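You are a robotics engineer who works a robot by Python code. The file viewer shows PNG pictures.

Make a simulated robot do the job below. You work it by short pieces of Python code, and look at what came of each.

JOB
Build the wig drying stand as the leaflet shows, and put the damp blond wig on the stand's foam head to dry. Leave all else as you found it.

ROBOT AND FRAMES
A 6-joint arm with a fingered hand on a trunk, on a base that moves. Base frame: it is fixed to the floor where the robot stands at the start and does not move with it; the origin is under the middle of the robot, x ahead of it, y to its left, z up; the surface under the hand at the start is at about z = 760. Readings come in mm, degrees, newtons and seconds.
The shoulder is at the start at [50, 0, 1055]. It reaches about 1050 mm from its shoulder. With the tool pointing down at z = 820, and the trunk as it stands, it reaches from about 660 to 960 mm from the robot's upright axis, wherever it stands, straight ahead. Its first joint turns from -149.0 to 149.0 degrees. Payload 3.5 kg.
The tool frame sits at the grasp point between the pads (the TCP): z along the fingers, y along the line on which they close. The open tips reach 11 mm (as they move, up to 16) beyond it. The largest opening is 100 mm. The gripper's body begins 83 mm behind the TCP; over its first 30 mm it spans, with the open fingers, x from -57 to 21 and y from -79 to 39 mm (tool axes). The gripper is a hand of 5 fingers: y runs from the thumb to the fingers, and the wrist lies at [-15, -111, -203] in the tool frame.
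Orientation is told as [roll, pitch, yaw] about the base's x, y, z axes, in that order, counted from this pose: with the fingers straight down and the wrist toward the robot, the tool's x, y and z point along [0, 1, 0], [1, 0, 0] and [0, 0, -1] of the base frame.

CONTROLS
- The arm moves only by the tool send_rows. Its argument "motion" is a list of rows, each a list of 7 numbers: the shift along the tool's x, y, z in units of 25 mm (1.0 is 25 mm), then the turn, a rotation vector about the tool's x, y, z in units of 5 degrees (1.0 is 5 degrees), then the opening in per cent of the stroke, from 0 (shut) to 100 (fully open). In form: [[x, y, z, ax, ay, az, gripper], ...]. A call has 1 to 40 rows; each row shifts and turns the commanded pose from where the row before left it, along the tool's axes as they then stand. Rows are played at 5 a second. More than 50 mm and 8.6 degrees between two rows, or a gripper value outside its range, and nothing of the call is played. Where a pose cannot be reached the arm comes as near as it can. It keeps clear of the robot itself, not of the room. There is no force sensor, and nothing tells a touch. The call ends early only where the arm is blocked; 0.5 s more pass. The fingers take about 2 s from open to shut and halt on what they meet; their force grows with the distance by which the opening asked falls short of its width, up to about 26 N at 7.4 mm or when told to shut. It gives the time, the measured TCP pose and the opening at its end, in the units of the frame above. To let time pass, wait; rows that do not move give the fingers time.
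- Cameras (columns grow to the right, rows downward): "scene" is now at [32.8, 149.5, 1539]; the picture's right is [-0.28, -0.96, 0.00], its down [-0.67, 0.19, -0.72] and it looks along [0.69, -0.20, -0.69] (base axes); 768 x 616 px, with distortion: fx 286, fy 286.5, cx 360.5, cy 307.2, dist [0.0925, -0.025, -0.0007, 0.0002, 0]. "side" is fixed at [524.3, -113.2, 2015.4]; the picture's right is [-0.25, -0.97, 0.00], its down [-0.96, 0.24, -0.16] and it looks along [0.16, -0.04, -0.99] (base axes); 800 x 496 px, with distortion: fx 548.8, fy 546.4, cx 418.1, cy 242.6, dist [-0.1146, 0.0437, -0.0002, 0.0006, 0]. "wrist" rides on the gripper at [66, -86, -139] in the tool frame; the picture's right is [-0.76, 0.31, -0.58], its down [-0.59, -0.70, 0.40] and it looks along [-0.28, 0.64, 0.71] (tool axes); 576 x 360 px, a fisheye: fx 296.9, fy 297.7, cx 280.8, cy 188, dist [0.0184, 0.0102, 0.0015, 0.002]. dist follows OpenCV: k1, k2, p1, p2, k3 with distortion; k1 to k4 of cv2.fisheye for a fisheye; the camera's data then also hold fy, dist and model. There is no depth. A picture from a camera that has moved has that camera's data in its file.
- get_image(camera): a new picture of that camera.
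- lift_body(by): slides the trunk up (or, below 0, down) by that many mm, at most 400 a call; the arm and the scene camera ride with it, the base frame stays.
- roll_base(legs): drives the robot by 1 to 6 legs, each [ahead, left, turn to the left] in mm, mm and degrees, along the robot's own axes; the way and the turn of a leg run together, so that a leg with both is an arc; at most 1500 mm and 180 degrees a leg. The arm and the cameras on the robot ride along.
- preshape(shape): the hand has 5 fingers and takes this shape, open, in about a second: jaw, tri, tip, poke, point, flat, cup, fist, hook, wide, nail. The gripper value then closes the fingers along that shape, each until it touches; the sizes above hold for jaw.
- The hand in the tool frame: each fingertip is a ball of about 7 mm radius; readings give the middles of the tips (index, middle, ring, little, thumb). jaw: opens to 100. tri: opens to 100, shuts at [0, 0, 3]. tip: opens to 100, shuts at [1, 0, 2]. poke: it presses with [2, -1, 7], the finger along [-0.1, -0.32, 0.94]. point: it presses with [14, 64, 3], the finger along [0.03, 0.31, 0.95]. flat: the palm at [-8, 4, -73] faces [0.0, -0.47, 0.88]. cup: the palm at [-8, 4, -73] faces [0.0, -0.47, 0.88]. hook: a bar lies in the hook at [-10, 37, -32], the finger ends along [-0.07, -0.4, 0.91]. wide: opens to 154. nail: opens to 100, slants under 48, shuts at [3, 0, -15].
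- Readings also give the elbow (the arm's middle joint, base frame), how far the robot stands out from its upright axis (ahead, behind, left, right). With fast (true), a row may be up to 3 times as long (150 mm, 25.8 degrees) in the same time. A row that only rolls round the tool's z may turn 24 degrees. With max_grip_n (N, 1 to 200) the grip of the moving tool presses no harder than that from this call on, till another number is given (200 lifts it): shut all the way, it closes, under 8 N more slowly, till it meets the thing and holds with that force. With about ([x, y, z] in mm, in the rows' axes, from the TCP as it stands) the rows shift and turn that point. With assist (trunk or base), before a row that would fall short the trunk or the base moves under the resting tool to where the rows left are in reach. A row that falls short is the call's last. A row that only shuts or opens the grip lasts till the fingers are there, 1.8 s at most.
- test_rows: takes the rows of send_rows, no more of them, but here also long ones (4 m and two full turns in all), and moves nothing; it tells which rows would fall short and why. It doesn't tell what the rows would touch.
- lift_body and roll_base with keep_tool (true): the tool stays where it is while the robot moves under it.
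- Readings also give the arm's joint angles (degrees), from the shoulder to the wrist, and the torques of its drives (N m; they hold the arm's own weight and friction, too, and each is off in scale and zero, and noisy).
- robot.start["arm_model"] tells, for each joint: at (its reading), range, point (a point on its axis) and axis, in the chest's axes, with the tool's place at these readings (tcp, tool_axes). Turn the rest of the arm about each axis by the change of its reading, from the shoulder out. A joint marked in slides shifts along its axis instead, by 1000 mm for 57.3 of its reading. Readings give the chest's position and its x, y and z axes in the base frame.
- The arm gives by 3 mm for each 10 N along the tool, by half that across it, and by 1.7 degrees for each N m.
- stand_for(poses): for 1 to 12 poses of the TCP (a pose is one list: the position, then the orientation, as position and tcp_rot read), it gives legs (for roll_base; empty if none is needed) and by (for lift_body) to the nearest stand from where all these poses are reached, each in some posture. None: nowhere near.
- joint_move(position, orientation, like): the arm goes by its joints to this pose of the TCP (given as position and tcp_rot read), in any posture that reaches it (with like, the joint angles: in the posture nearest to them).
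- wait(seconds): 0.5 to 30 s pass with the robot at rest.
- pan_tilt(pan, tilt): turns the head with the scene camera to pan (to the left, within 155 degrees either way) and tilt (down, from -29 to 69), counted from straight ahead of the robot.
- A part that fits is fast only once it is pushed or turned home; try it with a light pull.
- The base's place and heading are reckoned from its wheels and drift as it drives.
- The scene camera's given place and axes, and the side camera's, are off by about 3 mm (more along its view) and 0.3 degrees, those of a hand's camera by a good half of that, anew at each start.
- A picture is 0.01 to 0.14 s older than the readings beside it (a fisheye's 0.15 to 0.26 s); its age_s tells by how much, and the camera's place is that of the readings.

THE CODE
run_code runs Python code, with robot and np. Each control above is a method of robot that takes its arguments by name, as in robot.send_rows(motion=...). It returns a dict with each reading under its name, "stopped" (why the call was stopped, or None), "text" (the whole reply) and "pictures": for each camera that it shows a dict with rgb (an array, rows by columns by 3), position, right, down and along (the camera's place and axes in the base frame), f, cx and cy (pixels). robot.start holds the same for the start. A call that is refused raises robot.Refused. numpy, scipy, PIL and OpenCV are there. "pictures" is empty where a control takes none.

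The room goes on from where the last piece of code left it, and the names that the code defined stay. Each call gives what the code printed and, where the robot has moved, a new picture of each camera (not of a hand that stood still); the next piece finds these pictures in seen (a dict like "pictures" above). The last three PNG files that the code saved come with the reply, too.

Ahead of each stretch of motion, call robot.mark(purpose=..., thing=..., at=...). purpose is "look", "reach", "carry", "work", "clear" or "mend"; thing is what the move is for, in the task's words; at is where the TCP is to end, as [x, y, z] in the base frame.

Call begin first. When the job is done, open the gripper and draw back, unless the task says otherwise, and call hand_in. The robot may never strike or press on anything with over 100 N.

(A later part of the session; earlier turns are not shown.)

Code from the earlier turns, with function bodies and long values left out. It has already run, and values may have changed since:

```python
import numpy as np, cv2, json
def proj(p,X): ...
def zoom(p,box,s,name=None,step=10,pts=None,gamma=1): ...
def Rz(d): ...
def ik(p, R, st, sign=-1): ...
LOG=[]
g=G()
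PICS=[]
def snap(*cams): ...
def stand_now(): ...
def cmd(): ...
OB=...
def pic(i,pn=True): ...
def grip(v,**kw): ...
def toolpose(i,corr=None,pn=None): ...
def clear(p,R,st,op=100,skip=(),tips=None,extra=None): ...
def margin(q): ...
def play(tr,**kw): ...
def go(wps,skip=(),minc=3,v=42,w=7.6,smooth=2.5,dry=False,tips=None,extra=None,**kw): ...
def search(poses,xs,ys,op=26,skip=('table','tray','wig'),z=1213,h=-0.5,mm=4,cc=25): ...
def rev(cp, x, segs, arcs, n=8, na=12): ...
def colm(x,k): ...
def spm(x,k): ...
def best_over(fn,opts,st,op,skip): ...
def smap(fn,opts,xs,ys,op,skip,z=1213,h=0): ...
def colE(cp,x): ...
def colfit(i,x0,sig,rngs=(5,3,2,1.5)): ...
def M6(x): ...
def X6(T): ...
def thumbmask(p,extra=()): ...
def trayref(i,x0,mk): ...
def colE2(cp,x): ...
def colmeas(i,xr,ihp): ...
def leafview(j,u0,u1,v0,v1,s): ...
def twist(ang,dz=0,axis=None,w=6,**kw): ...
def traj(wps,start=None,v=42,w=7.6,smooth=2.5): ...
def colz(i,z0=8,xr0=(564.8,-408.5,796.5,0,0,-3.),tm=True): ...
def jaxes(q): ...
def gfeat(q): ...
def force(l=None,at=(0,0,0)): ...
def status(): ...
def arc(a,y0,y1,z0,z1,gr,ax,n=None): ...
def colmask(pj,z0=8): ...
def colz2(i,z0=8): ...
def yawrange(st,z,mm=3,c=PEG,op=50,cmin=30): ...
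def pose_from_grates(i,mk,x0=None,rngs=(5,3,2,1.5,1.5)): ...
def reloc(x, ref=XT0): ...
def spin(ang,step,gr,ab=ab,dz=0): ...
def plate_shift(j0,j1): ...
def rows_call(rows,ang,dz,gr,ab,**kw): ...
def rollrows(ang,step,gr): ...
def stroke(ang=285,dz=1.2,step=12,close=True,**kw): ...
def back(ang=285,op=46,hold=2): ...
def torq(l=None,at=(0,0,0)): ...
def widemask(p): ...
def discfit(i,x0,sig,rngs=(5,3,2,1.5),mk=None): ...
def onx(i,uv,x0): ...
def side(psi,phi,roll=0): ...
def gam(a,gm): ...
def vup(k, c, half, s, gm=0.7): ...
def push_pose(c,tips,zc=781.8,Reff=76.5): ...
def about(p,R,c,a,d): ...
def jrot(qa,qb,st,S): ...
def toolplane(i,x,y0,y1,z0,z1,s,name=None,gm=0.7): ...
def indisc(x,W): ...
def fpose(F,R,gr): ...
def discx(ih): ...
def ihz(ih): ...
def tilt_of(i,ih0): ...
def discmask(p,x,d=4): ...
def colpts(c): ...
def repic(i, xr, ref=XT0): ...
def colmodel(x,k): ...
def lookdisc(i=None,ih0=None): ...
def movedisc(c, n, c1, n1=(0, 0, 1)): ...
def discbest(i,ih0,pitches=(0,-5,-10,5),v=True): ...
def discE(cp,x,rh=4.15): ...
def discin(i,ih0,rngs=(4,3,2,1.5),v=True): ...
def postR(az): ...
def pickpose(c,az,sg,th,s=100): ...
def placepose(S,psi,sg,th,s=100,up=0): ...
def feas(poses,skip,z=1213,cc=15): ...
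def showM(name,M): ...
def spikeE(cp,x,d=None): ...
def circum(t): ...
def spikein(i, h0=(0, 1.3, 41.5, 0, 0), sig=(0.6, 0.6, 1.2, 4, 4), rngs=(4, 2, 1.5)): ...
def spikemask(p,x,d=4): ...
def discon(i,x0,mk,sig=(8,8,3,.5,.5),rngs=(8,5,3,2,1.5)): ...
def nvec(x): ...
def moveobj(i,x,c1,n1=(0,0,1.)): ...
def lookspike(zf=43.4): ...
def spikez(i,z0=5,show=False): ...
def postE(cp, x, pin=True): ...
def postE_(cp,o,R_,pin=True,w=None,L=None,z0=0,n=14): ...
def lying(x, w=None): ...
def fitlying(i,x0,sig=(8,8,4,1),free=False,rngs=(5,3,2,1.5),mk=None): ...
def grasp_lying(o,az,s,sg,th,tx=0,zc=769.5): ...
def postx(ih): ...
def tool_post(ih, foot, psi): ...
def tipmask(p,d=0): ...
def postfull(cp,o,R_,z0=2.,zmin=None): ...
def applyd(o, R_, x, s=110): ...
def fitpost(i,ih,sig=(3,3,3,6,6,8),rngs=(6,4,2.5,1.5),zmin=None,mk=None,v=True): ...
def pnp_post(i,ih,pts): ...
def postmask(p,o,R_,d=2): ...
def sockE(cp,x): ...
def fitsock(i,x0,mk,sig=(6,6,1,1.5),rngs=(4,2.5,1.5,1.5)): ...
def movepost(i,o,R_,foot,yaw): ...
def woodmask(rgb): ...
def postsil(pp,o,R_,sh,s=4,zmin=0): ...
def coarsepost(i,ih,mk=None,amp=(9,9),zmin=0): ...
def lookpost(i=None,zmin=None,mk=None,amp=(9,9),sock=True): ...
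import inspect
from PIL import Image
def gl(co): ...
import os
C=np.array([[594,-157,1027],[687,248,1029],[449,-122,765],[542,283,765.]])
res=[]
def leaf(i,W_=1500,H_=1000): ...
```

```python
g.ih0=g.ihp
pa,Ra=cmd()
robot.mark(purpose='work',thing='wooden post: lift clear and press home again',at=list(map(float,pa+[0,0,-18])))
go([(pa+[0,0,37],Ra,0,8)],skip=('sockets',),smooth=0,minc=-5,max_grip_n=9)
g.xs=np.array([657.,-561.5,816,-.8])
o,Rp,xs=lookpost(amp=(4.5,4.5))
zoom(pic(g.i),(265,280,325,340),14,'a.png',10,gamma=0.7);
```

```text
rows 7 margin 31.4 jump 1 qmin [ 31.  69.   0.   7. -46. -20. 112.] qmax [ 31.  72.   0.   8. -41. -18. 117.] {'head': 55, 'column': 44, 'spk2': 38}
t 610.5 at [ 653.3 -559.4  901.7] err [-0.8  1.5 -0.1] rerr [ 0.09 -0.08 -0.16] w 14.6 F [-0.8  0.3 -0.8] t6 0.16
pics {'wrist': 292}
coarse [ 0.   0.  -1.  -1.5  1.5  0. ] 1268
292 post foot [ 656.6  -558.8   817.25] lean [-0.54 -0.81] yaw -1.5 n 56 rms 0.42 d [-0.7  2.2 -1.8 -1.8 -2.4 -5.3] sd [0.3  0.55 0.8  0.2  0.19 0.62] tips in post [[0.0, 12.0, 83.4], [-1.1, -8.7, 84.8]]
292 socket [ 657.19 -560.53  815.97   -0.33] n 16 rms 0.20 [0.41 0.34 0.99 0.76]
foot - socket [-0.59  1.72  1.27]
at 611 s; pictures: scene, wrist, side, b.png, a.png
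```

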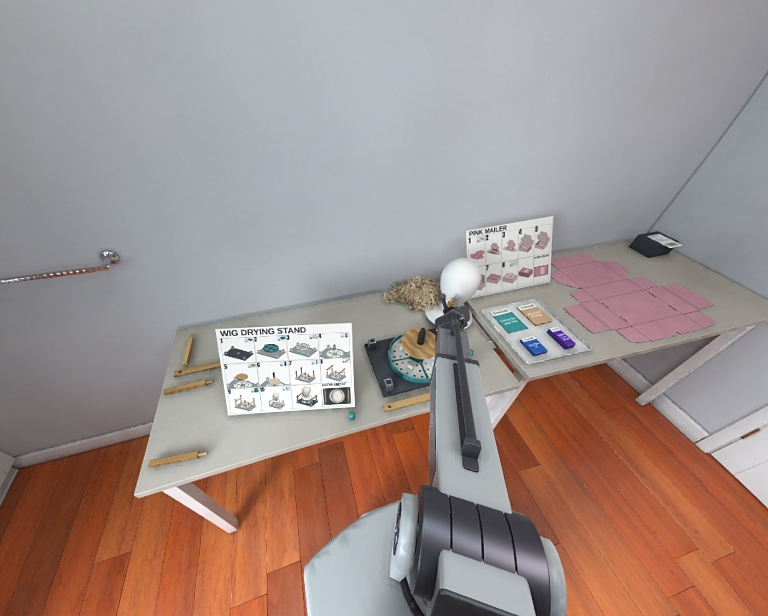

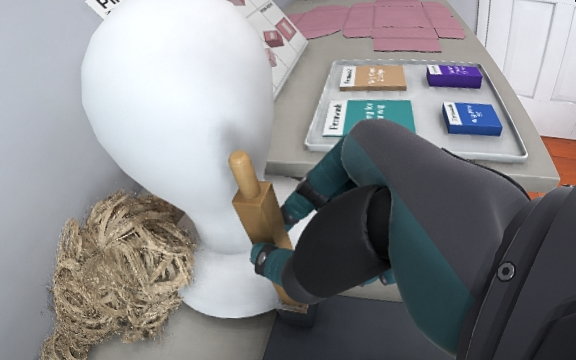

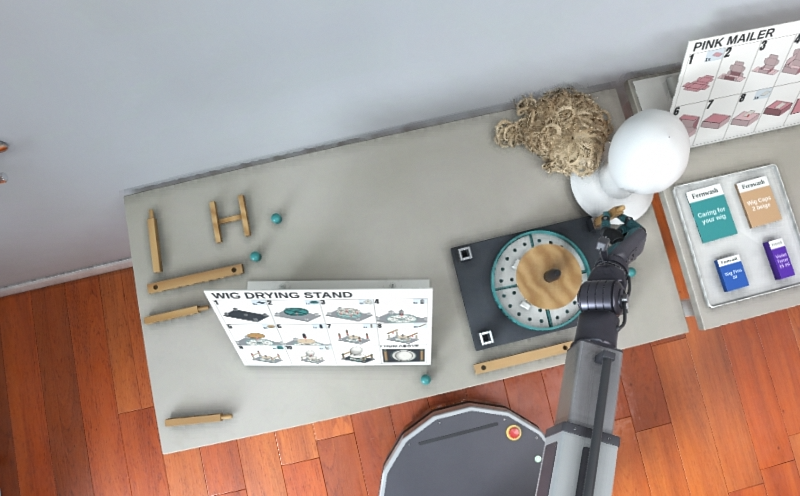

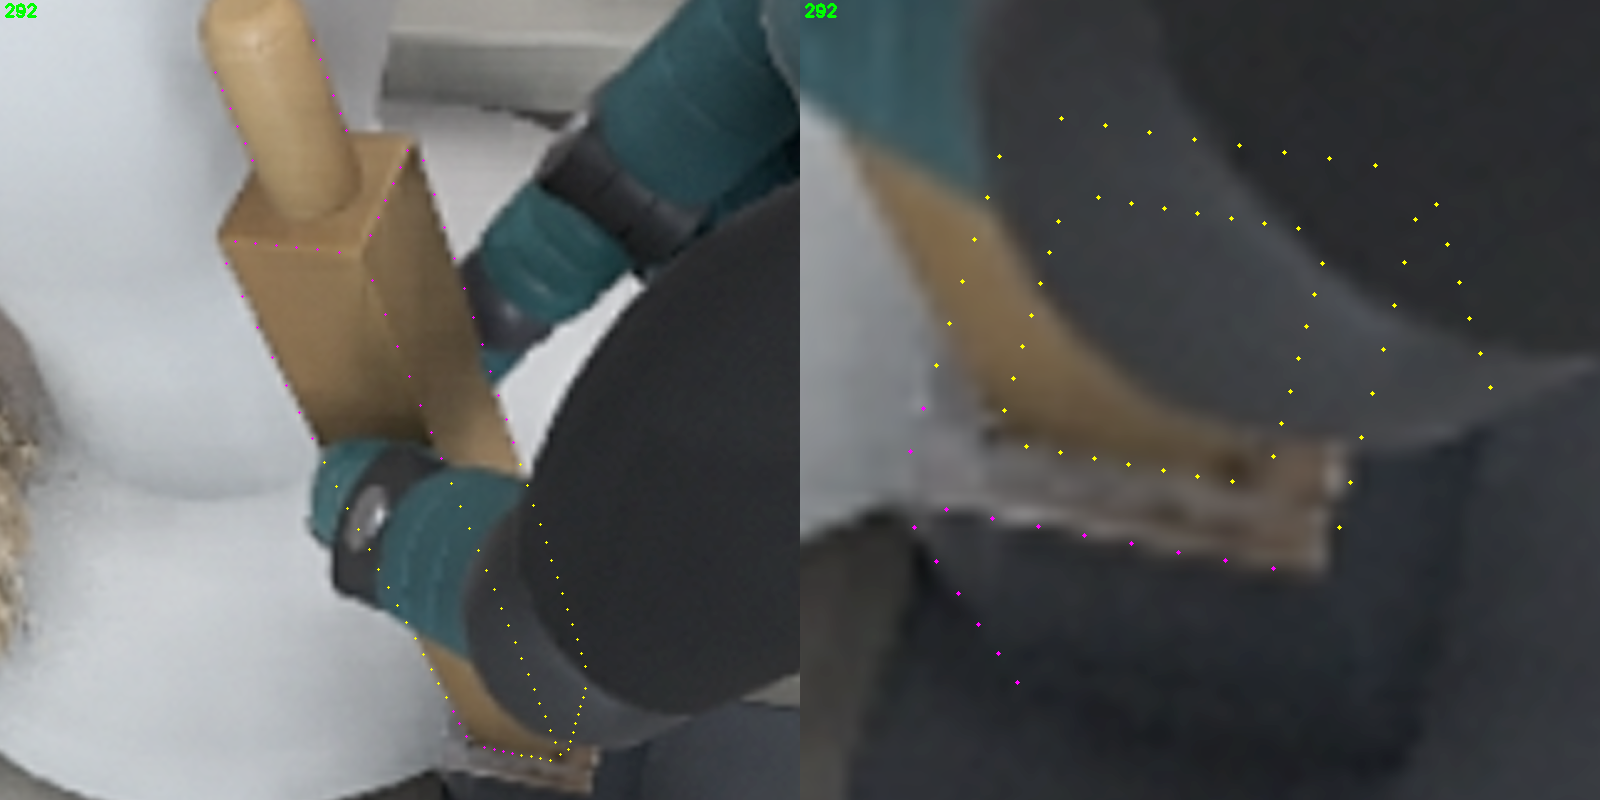

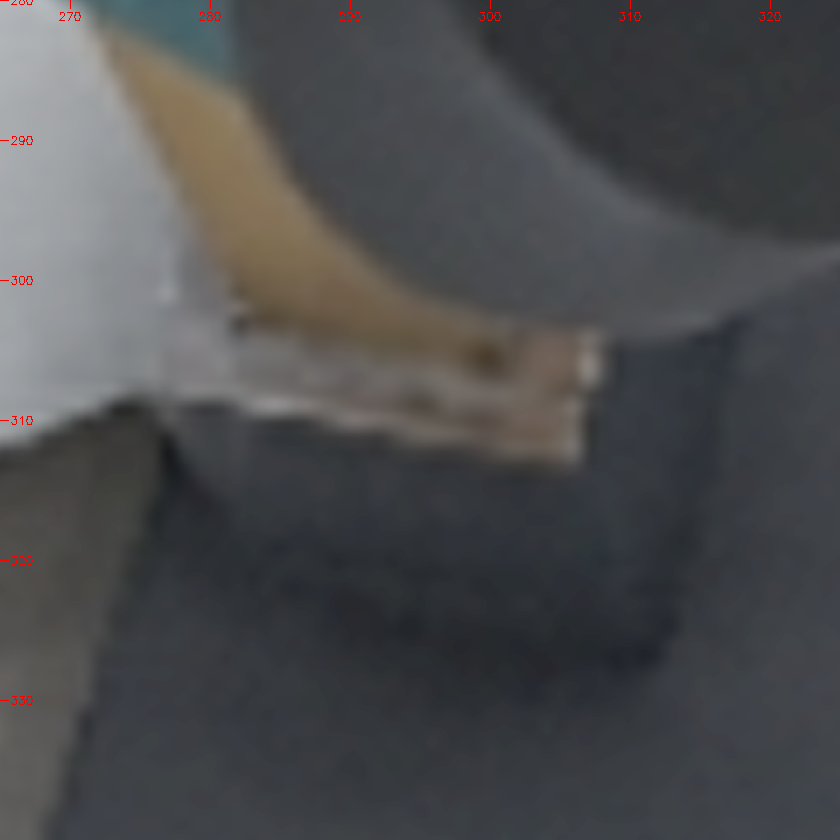

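```python
g.ih0=g.ihp
pa,Ra=cmd(); g.hold=0
go([(pa+[0.2,-0.6,-8],Ra,0,3),(pa+[0.2,-0.6,-39],Ra,0,7)],skip=('sockets',),smooth=0,minc=-5)
g.hold=2; pa,Ra=cmd()
go([(pa,Ra,0,5),(pa+[0,0,-15],Ra,0,3)],skip=('sockets',),smooth=0,minc=-5,max_grip_n=200)
print(g.last['joint torques'],g.last['fingertips'])
o,Rp,xs=lookpost(zmin=50,sock=False,amp=(1.5,1.5))
```

```text
rows 8 margin 30.6 jump 1 qmin [ 31.  69.   0.   7. -47. -20. 112.] qmax [ 31.  72.   0.   8. -41. -18. 119.] {'head': 55, 'tray': 69, 'column': 35, 'spk2': 35}
t 612.5 at [ 652.7 -559.3  863.6] err [-1.6  2.2  0.8] rerr [ 0.09 -0.08 -0.06] w 14.8 F [0.1 1.7 3.1] t6 0.03
rows 8 margin 29.3 jump 1 qmin [ 31.  67.   0.   8. -50. -18. 119.] qmax [ 31.  68.   0.   8. -48. -17. 122.] {'head': 43, 'tray': 55, 'column': 21, 'spk2': 32}
t 614.2 at [ 651.9 -559.5  855.4] err [-2.4  1.9  7.6] rerr [-0.32 -0.46  0.13] w 4.3 F [-1.   1.2 24.4] t6 -0.54
[-0.83, -2.22, 2.27, -1.34, 0.26, -2.48, -0.71] [[2.6, 11.3, 3.1], [-8.0, -15.9, -48.5], [-23.2, -19.2, -55.2], [-32.2, -17.0, -62.1], [5.5, -8.3, 1.7]]
pics {'wrist': 293}
coarse [-2.   1.   7.   1.5 -0.4  1. ] 1276
293 post foot [ 658.91 -562.98  778.66] lean [-1.36  1.27] yaw -2.3 n 70 rms 0.38 d [-0.2 -0.1  0.6  0.1  0.9 -2.1] sd [0.21 0.27 0.56 0.81 0.59 0.51] tips in post [[1.2, 9.8, 76.3], [0.4, -9.7, 80.3]]
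foot - socket [  1.91  -1.48 -37.34]
at 614 s; pictures: scene, wrist, side, b.png
```

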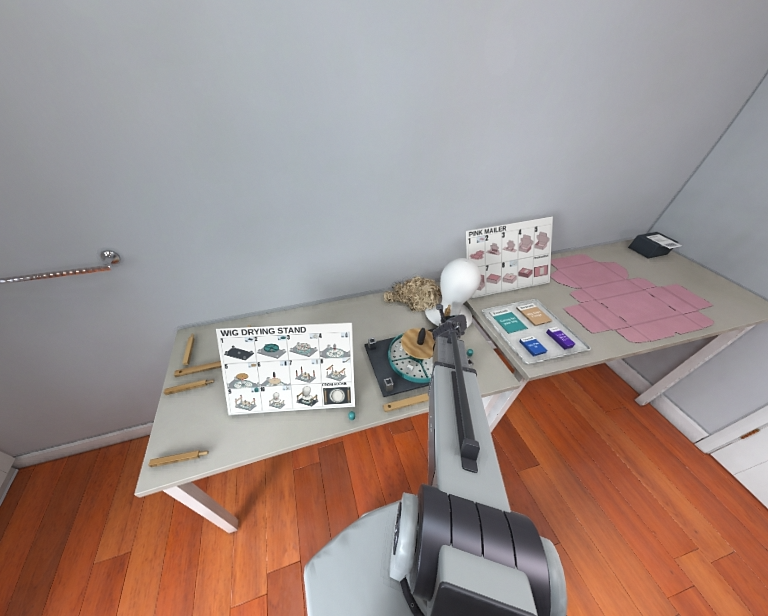

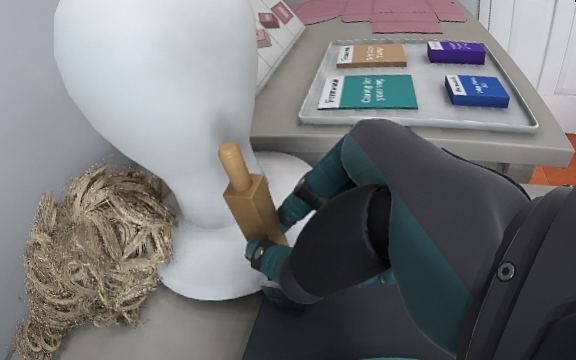

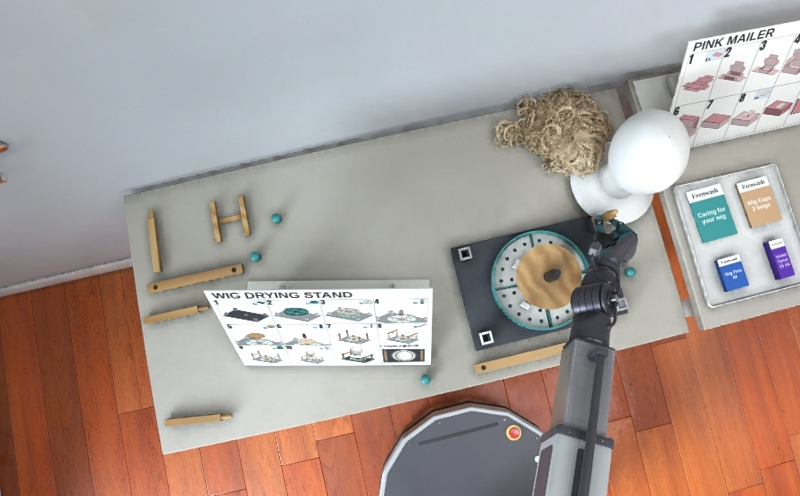

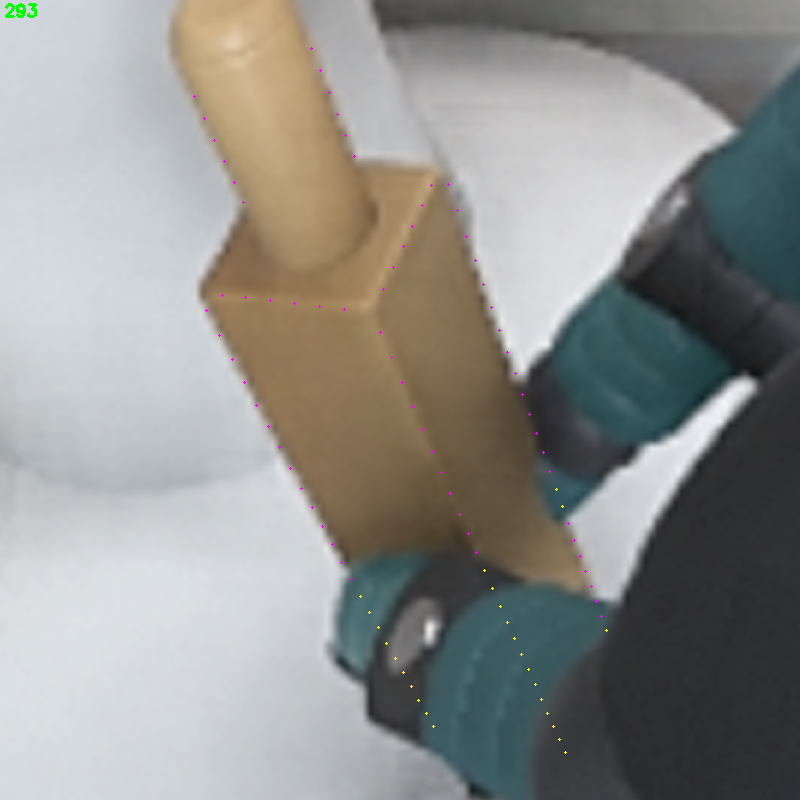

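```python
g.ih0=g.ihp
pa,Ra=cmd(); g.hold=2
robot.mark(purpose='work',thing='wooden post: light pull to check the fit',at=list(map(float,pa+[0,0,16])))
go([(pa+[0.8,-0.6,8],Ra,0,4)],skip=('sockets',),smooth=0,minc=-5,max_grip_n=2)
o,Rp,xs=lookpost(zmin=50,sock=False,amp=(1.5,1.5)); g.ih0=g.ihp
pa,Ra=cmd()
go([(pa+[0,0,8],Ra,0,2)],skip=('sockets',),smooth=0,minc=-5)
o,Rp,xs=lookpost(zmin=50,sock=False,amp=(1.5,1.5))
```

```text
rows 5 margin 29.6 jump 1 qmin [ 31.  68.   0.   8. -50. -17. 120.] qmax [ 31.  68.   0.   8. -48. -17. 121.] {'head': 45, 'tray': 58, 'column': 24, 'spk2': 33}
t 615.7 at [ 654.5 -561.4  856.8] err [-0.5  0.7  1. ] rerr [ 0.09 -0.08 -0.06] w 16.7 F [ 0.6 -0.2  1.9] t6 -0.02
pics {'wrist': 294}
coarse [ 1.  -1.  -2.5  0.5  1.2  6. ] 1496
294 post foot [ 658.13 -562.78  778.53] lean [-1.16  1.51] yaw -1.9 n 72 rms 0.38 d [ 1.5 -1.6  1.2  0.2 -1.  -5.4] sd [0.2  0.32 0.69 0.87 0.58 0.42] tips in post [[-0.6, 13.5, 76.4], [-3.0, -9.2, 79.4]]
foot - socket [  1.13  -1.28 -37.47]
rows 6 margin 30.3 jump 0 qmin [ 31.  68.   0.   8. -48. -18. 118.] qmax [ 31.  69.   0.   8. -47. -18. 119.] {'head': 52, 'tray': 65, 'column': 31, 'spk2': 34}
t 617.0 at [ 654.6 -562.9  864. ] err [-0.4 -0.8  0.2] rerr [ 0.2   0.02 -0.05] w 7.4 F [-0.6  0.9 -0.7] t6 0.1
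pics {'wrist': 295}
coarse [ 0.  -0.5 -0.5  0.5  1.5 16. ] 1495
295 post foot [ 657.37 -563.25  785.55] lean [-1.44  1.62] yaw 6.9 n 61 rms 0.38 d [ 0.4 -0.7  0.4 -0.3 -1.1 -7.2] sd [0.17 0.43 0.6  0.93 0.4  0.93] tips in post [[-0.0, 15.2, 76.7], [-3.5, -7.6, 78.3]]
foot - socket [  0.37  -1.75 -30.45]
at 617 s; pictures: scene, wrist, side, b.png
```

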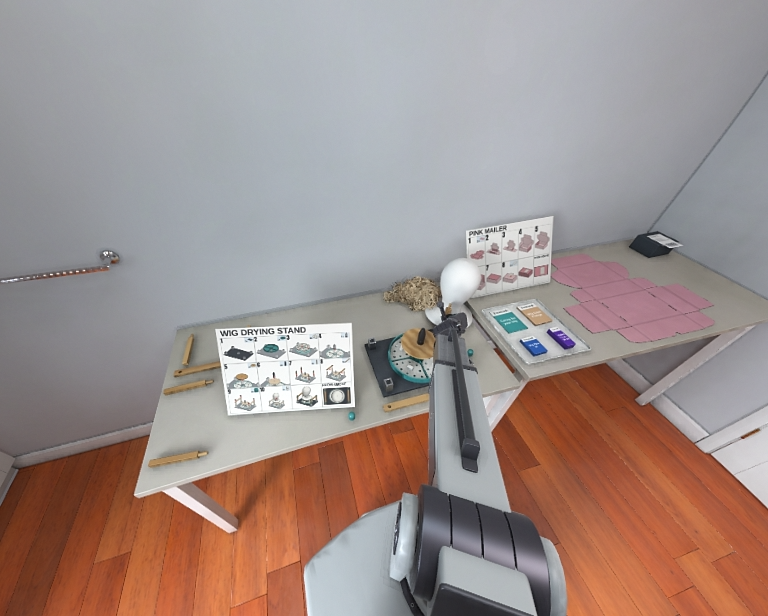

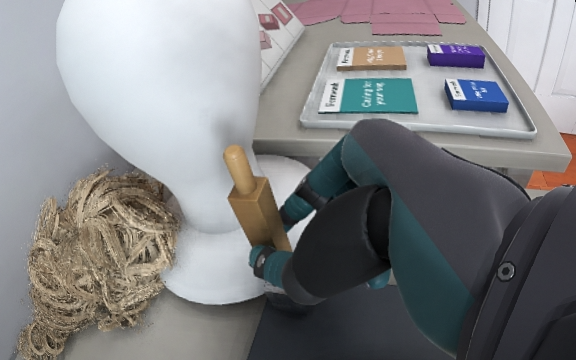

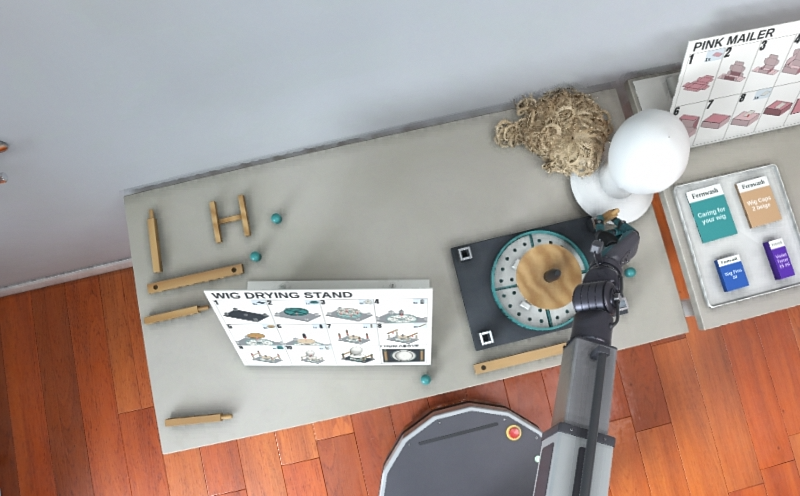

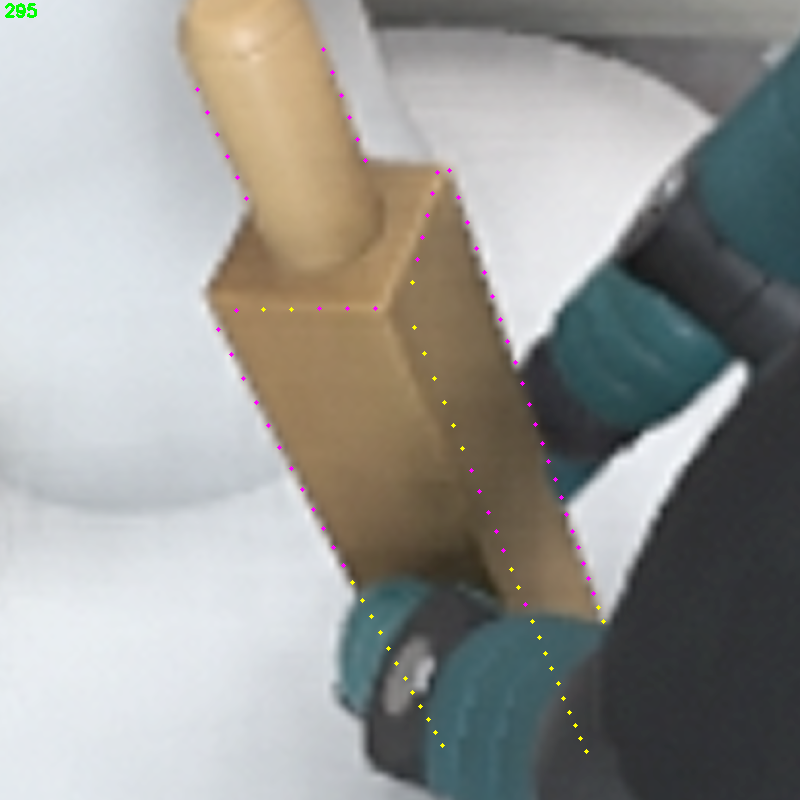

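```python
pa,Ra=cmd(); print(pa,Ra.round(2))
def pitchR(psi,th,sg):
    u=np.array([np.cos(np.radians(psi)),np.sin(np.radians(psi)),0]); z=u*np.cos(np.radians(th))-np.array([0,0,np.sin(np.radians(th))]); x=sg*(u*np.sin(np.radians(th))+[0,0,np.cos(np.radians(th))])
    return np.c_[x,np.cross(z,x),z]
st=stand_now()
for psi in (-1,-20,15):
  for th in (40,55,65,75,85):
    Rb=pitchR(psi,th,1); pb=np.array([656.5,-561,910])-Rb@np.array([1,0,2.5])
    q=ik(pb,Rb,st); print(psi,th,None if q is None else (np.round(q).tolist(),round(margin(q),1)),{k:round(v) for k,v in clear(pb,Rb,st,10).items() if v<60})
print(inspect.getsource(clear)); print(OB['head'])
```

```text
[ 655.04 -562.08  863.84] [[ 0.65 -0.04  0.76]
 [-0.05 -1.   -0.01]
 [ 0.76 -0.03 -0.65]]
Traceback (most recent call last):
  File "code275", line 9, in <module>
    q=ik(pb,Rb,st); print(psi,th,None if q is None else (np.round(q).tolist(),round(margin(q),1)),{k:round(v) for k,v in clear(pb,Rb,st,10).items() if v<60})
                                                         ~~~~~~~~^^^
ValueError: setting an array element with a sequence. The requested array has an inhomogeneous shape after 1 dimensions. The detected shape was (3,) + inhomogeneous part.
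at 617 s; pictures: none, as the robot has not moved
```

```python
st=stand_now()
for psi in (-1,-20,15):
  for th in (40,55,65,75,85):
    Rb=pitchR(psi,th,1); pb=np.array([656.5,-561,910])-Rb@np.array([1,0,2.5])
    q=ik(pb,Rb,st)[0]; print(psi,th,np.round(q).tolist(),round(margin(q),1),{k:round(v) for k,v in clear(pb,Rb,st,10).items() if v<60})
```

```text
(a, b, st=None, op=None, extra=None, cmin=35, skip=(), wrot=3, N=14, mm=4, init=None)
-1 40 [31.0, 72.0, 0.0, 7.0, -42.0, -19.0, 111.0] 34.3 {'head': 50, 'spk2': 55}
-1 55 [29.0, 77.0, 0.0, 8.0, -33.0, -35.0, 94.0] 38.7 {'head': 48}
-1 65 [28.0, 79.0, 0.0, 9.0, -33.0, -46.0, 88.0] 41.0 {'head': 45}
-1 75 [27.0, 81.0, 0.0, 11.0, -33.0, -56.0, 82.0] 42.7 {'head': 41}
-1 85 [25.0, 82.0, 0.0, 13.0, -35.0, -65.0, 78.0] 37.4 {'head': 37}
-20 40 [25.0, 73.0, 0.0, 8.0, -62.0, -39.0, 142.0] 30.3 {'head': 53, 'spk2': 24}
-20 55 [24.0, 77.0, 0.0, 9.0, -47.0, -51.0, 120.0] 39.2 {'head': 54, 'spk2': 54}
-20 65 [24.0, 79.0, 0.0, 11.0, -42.0, -60.0, 110.0] 41.4 {'head': 53}
-20 75 [24.0, 81.0, 0.0, 13.0, -39.0, -69.0, 102.0] 37.6 {'head': 51}
-20 85 [24.0, 82.0, 0.0, 14.0, -38.0, -78.0, 95.0] 26.6 {'head': 46}
15 40 [36.0, 73.0, 0.0, 7.0, 24.0, -15.0, 36.0] 34.6 {'head': 43}
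15 55 [34.0, 77.0, 0.0, 8.0, -7.0, -28.0, 58.0] 38.7 {'head': 39}
15 65 [32.0, 79.0, 0.0, 9.0, -16.0, -37.0, 61.0] 40.9 {'head': 36}
15 75 [29.0, 81.0, 0.0, 10.0, -23.0, -46.0, 61.0] 42.5 {'head': 33}
15 85 [27.0, 82.0, 0.0, 11.0, -29.0, -55.0, 60.0] 43.6 {'head': 30}
at 617 s; pictures: none, as the robot has not moved
```

```python
pa,Ra=cmd(); Rb=pitchR(-1,72,1); pb=np.array([656.8,-561.3,914])-Rb@np.array([1,0,2.5])
robot.mark(purpose='work',thing='wooden post: press home on its shoulder',at=list(map(float,pb)))
g.hold=0
go([(pa+[0,0,-8],Ra,0,4)],skip=('sockets',),smooth=0,minc=-5)
pa,Ra=cmd(); g.hold=2
go([(pa,Ra,30),(pb,Rb,30,12)],skip=('sockets',),smooth=1,minc=-5,max_grip_n=200)
i=snap('wrist')['wrist']; T,R=toolpose(i); g.ih0=(R.T@(np.array([657,-561.5,778.5])-T),R.T@Rz(-1))
def tipmask2(p):
    # dark or teal pixels of the hand, right of the pinch
    a=p['rgb'].astype(float); teal=(a[...,1]>a[...,0]*1.25)&(a[...,2]>a[...,0]*1.25); dark=a.max(2)<70
    m=(teal|dark).astype(np.uint8); m=cv2.morphologyEx(m,cv2.MORPH_CLOSE,np.ones((7,7),np.uint8)); return cv2.dilate(m,np.ones((3,3),np.uint8))
o,Rp,xs=lookpost(i,zmin=50,sock=False,amp=(1.5,1.5),mk=tipmask2); print('pin',o+Rp[:,2]*134,T,g.last['fingertips'])
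```

```text
rows 2 margin 30.1 jump 1 qmin [ 31.  68.   0.   8. -48. -18. 119.] qmax [ 31.  68.   0.   8. -48. -17. 120.] {'head': 50, 'tray': 63, 'column': 29, 'spk2': 34}
t 617.7 at [ 654.7 -561.9  858.1] err [-0.3  0.2  2.3] rerr [-0.01 -0.07 -0.06] w 7.4 F [-0.7  0.9  2.3] t6 0.02
rows 11 margin 30.1 jump 10 qmin [ 27.  68.   0.   8. -48. -53.  84.] qmax [ 31.  81.   0.  10. -33. -17. 120.] {'head': 40, 'tray': 63, 'column': 29, 'spk2': 34}
t 620.9 at [ 655.3 -559.9  916.7] err [0.2 1.4 0.6] rerr [0.   0.2  0.02] w 34.4 F [ 0.2 -0.3 -0.1] t6 0.03
pics {'wrist': 296}
coarse [-0.5  2.  -1.   0.8  0.5 -4. ] 449
296 post foot [ 655.81 -558.    777.81] lean [ 0.31 -1.22] yaw -6.7 n 58 rms 0.43 d [ 0.2 -1.2  0.3  0.4 -0.1 -1.7] sd [0.06 0.75 0.78 1.82 0.11 0.37] tips in post [[2.2, -20.8, 136.7], [-2.9, 23.9, 135.2]]
foot - socket [ -1.19   3.5  -38.19]
pin [ 656.54 -560.84  911.78] [ 655.26 -559.92  916.7 ] [[0.5, 21.9, 3.0], [-8.4, -11.3, -32.7], [-23.0, -16.7, -41.0], [-33.6, -15.2, -48.9], [-0.2, -23.1, 3.3]]
at 621 s; pictures: scene, wrist, side, b.png
```

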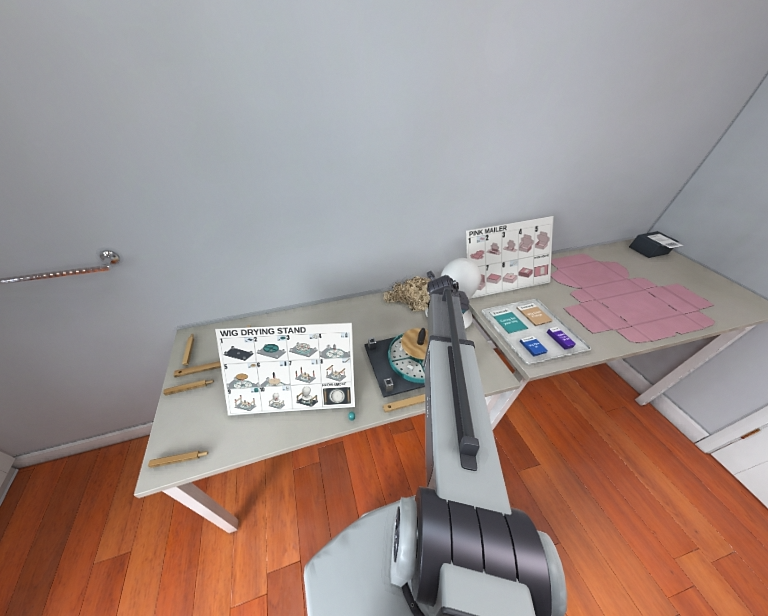

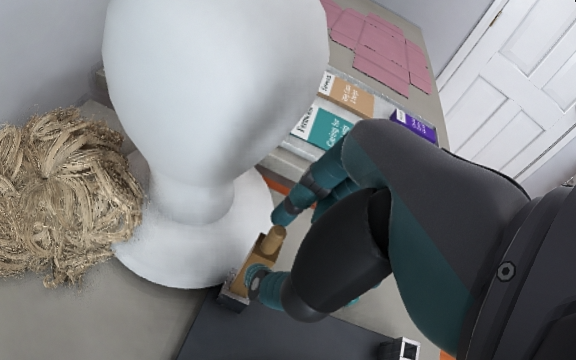

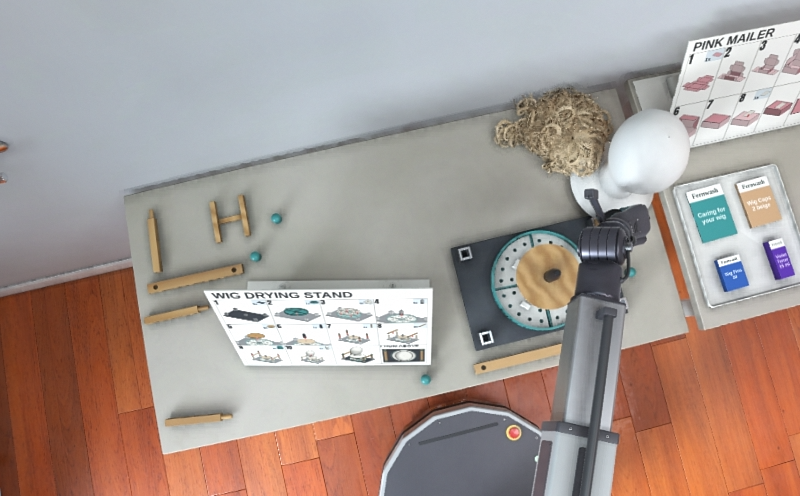

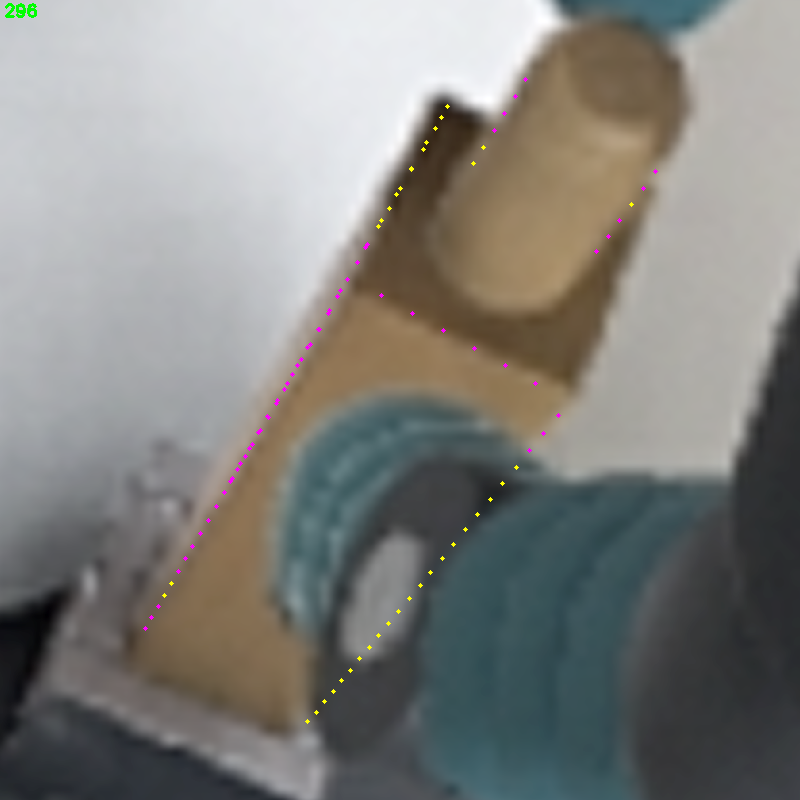

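```python
g.ih0=g.ihp
pa,Ra=cmd(); g.hold=0
grip(0)
g.hold=2
go([(pa+[0,0,-19],Ra,0,4)],skip=('sockets',),smooth=0,minc=-5)
print(g.last['joint torques'],g.last['fingertips'])
i=snap('wrist')['wrist']; T,R=toolpose(i); g.ih0=(R.T@(np.array([657,-561.5,778.5])-T),R.T@Rz(-1))
o,Rp,xs=lookpost(i,zmin=50,sock=False,amp=(1.5,1.5),mk=tipmask2)
```

```text
t 623.8 at [ 654.8 -559.2  915.6] err [-0.3  2.1 -0.5] rerr [ 0.    0.2  -0.08] w 17.1 F [ 0.3  3.5 -1.6] t6 0.04
  tips [[2.4, 14.6, 2.8], [-9.3, -12.1, -37.3], [-22.7, -19.3, -50.5], [-31.5, -17.7, -58.8], [1.1, -4.3, 0.8]]
rows 7 margin 40.9 jump 0 qmin [ 27.  79.   0.  10. -34. -53.  84.] qmax [ 27.  80.   0.  11. -33. -51.  85.] {'head': 42}
t 625.4 at [ 655.  -556.1  911.5] err [-0.   5.2 14.4] rerr [-0.51 -0.49  0.32] w 18.3 F [ 2.   7.6 35.8] t6 -0.5
[5.48, -7.84, 2.35, 2.81, 0.75, -3.37, -0.61] [[2.4, 14.6, 2.8], [-8.0, -15.5, -49.5], [-22.8, -19.7, -54.9], [-31.8, -17.2, -61.9], [2.5, -2.2, 0.7]]
pics {'wrist': 297}
coarse [ 0.   0.  -1.   1.2  1.2 -2. ] 280
297 post foot [ 654.97 -561.57  777.54] lean [0.9 0.5] yaw -4.0 n 52 rms 0.60 d [ 0.1  0.5  0.  -1.7 -0.3 -1. ] sd [0.09 0.85 0.8  2.14 0.18 0.48] tips in post [[1.7, -10.3, 132.1], [0.1, 6.5, 134.2]]
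foot - socket [ -2.03  -0.07 -38.46]
at 625 s; pictures: scene, wrist, side, b.png
```

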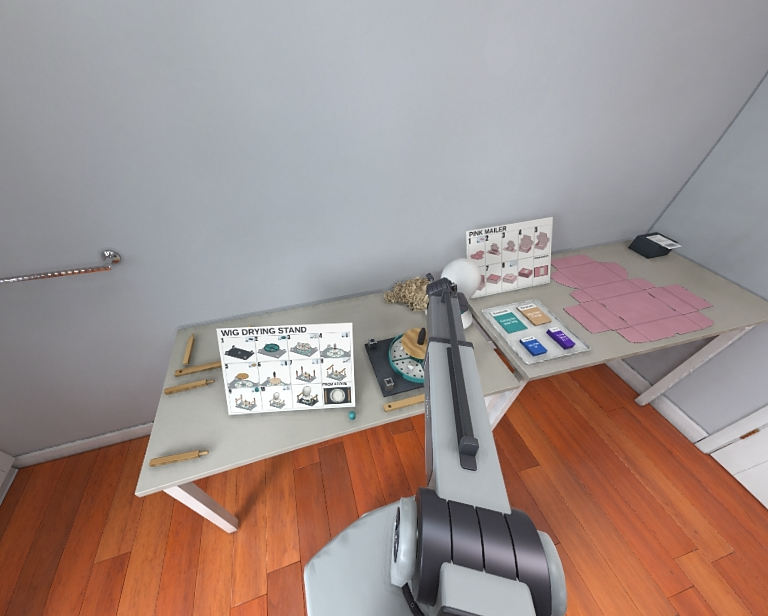

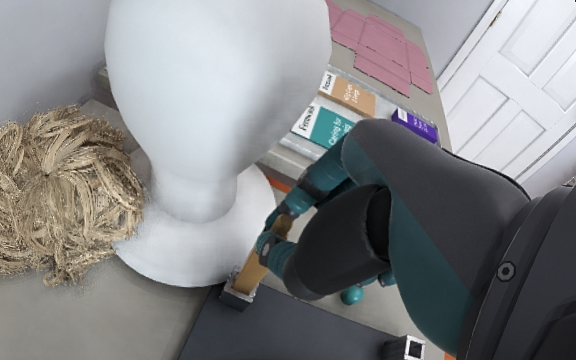

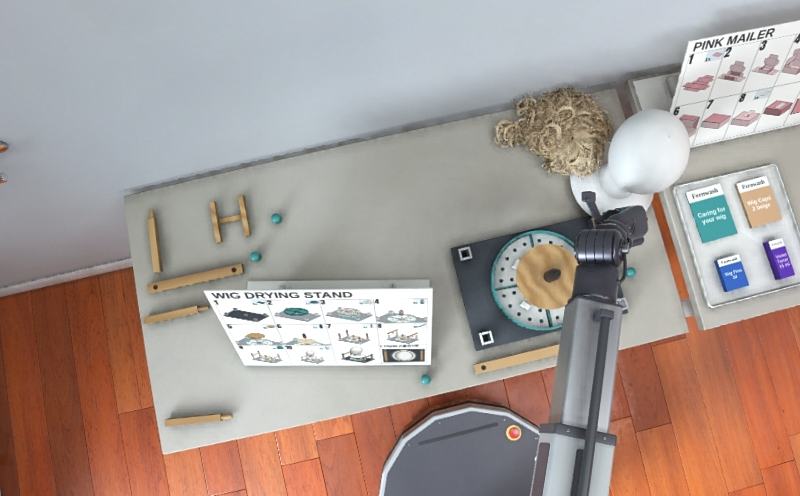

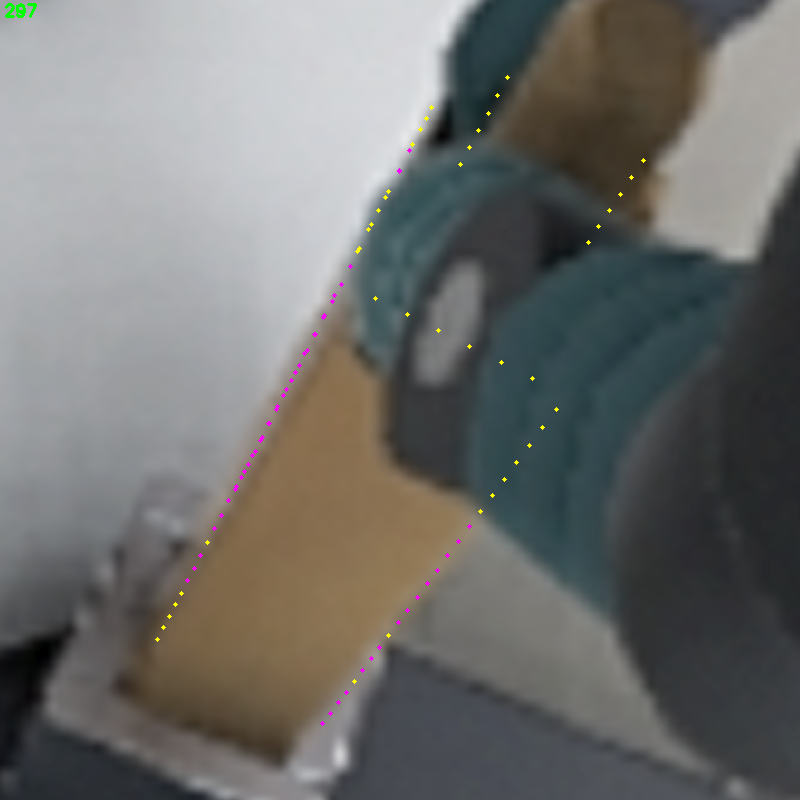

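```python
pa,Ra=cmd(); g.hold=0
go([(pa+[0,2,-5],Ra,0,3)],skip=('sockets',),smooth=0,minc=-5)
pa,Ra=cmd(); g.hold=1
robot.mark(purpose='work',thing='wooden post: light pull to check the fit',at=list(map(float,pa+[0,0,28])))
go([(pa+[0,0,21],Ra,0,7)],skip=('sockets',),smooth=0,minc=-5)
i1=snap('wrist')['wrist']; pa,Ra=cmd(); g.hold=2
go([(pa+[0,0,7],Ra,0,2)],skip=('sockets',),smooth=0,minc=-5,max_grip_n=3)
i2=snap('wrist')['wrist']; print(g.last['fingertips'])
Image.fromarray(np.hstack([zoom(pic(i),(210,195,310,315),7,None,10,gamma=.8) for i in (i1,i2)])).save('a.png')
```

```text
rows 2 margin 40.5 jump 0 qmin [ 27.  79.   0.  11. -34. -51.  85.] qmax [ 27.  79.   0.  11. -34. -51.  85.] {'head': 44}
t 626.1 at [ 655.  -555.6  911. ] err [-0.   3.7 18.9] rerr [-0.71 -0.69  0.32] w 18.3 F [ 1.2  5.9 46.4] t6 -0.66
rows 4 margin 41.1 jump 1 qmin [ 27.  79.   0.  11. -34. -53.  84.] qmax [ 27.  80.   0.  11. -33. -52.  85.] {'head': 44}
t 627.1 at [ 655.9 -557.3  913.3] err [0.8 1.9 0.2] rerr [0.   0.1  0.12] w 17.3 F [ 2.5  1.8 -3.1] t6 0.0
pics {'wrist': 298}
rows 6 margin 42.5 jump 0 qmin [ 27.  80.   0.  10. -33. -53.  84.] qmax [ 27.  81.   0.  10. -33. -53.  84.] {'head': 44}
t 628.8 at [ 654.6 -557.   919.6] err [-0.5  2.3 -0.5] rerr [ 0.1  -0.    0.12] w 11.5 F [0.3 2.5 0.7] t6 0.03
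pics {'wrist': 299}
[[0.3, 20.1, 3.7], [-7.7, -15.5, -43.6], [-22.4, -18.8, -50.3], [-32.4, -17.2, -57.7], [1.5, -4.9, 1.6]]
at 629 s; pictures: scene, wrist, side, a.png
```

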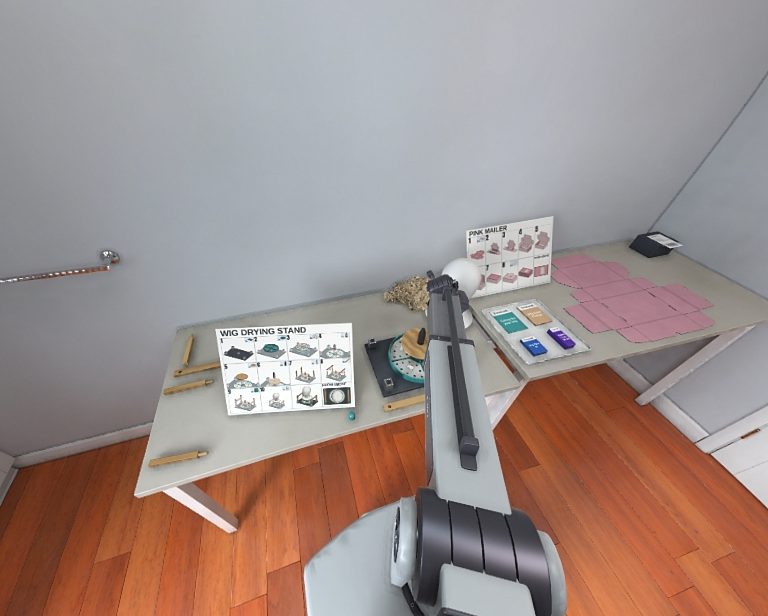

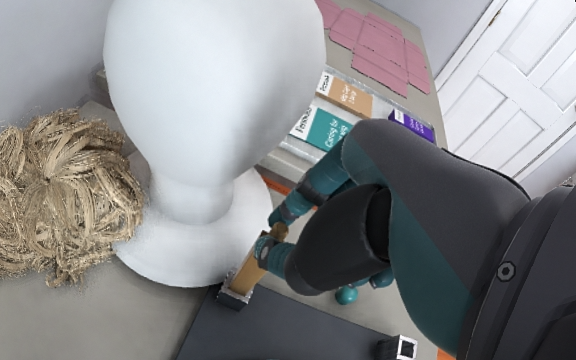

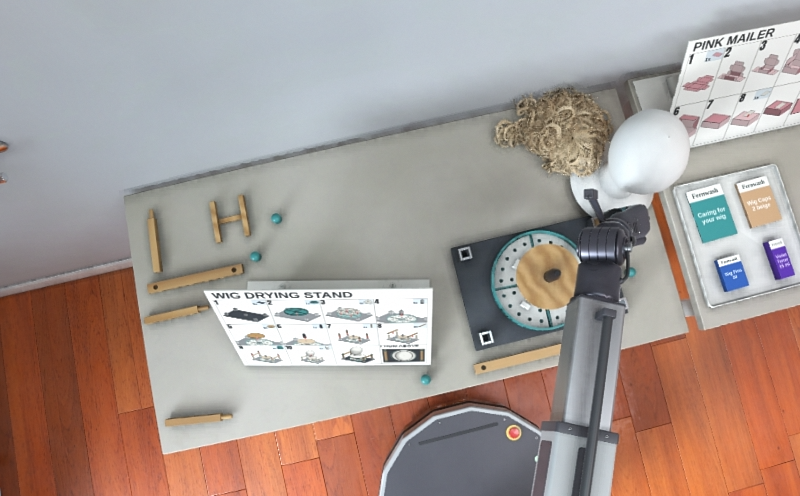

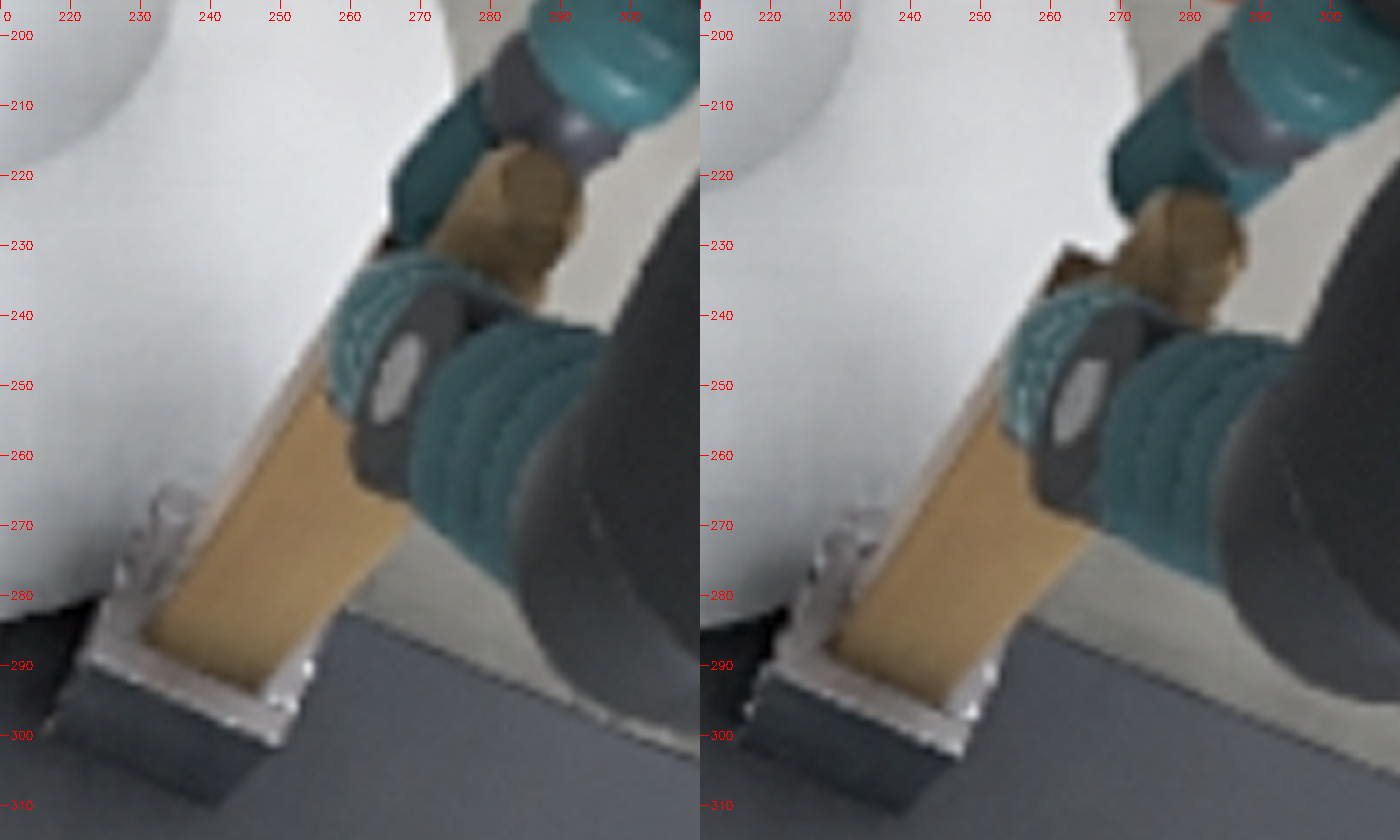

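```python
i1=snap('wrist')['wrist']; print(g.last['fingertips'],g.last['gripper_width'],g.last['time_s'])
pa,Ra=cmd(); g.hold=1
go([(pa+[0,0,-3],Ra,0,1)],skip=('sockets',),smooth=0,minc=-5)
i1=snap('wrist')['wrist']; print(g.last['fingertips'],g.last['gripper_width'],g.last['time_s'])
```

```text
pics {'wrist': 300}
[[0.3, 20.1, 3.7], [-7.7, -15.5, -43.6], [-22.4, -18.8, -50.3], [-32.4, -17.2, -57.7], [1.5, -4.9, 1.6]] 11.5 628.8
rows 4 margin 42.6 jump 0 qmin [ 27.  81.   0.  10. -33. -53.  84.] qmax [ 27.  81.   0.  10. -33. -53.  84.] {'head': 44}
t 630.2 at [ 655.3 -557.2  917. ] err [ 0.2  2.1 -0.1] rerr [ 0.1  -0.    0.12] w 8.5 F [-0.1  2.9  2.1] t6 0.03
pics {'wrist': 301}
[[1.1, 17.3, 3.9], [-9.6, -15.1, -43.5], [-23.1, -18.2, -49.2], [-32.3, -16.9, -57.2], [1.4, -4.0, 3.2]] 8.5 630.2
at 630 s; pictures: scene, wrist, side
```

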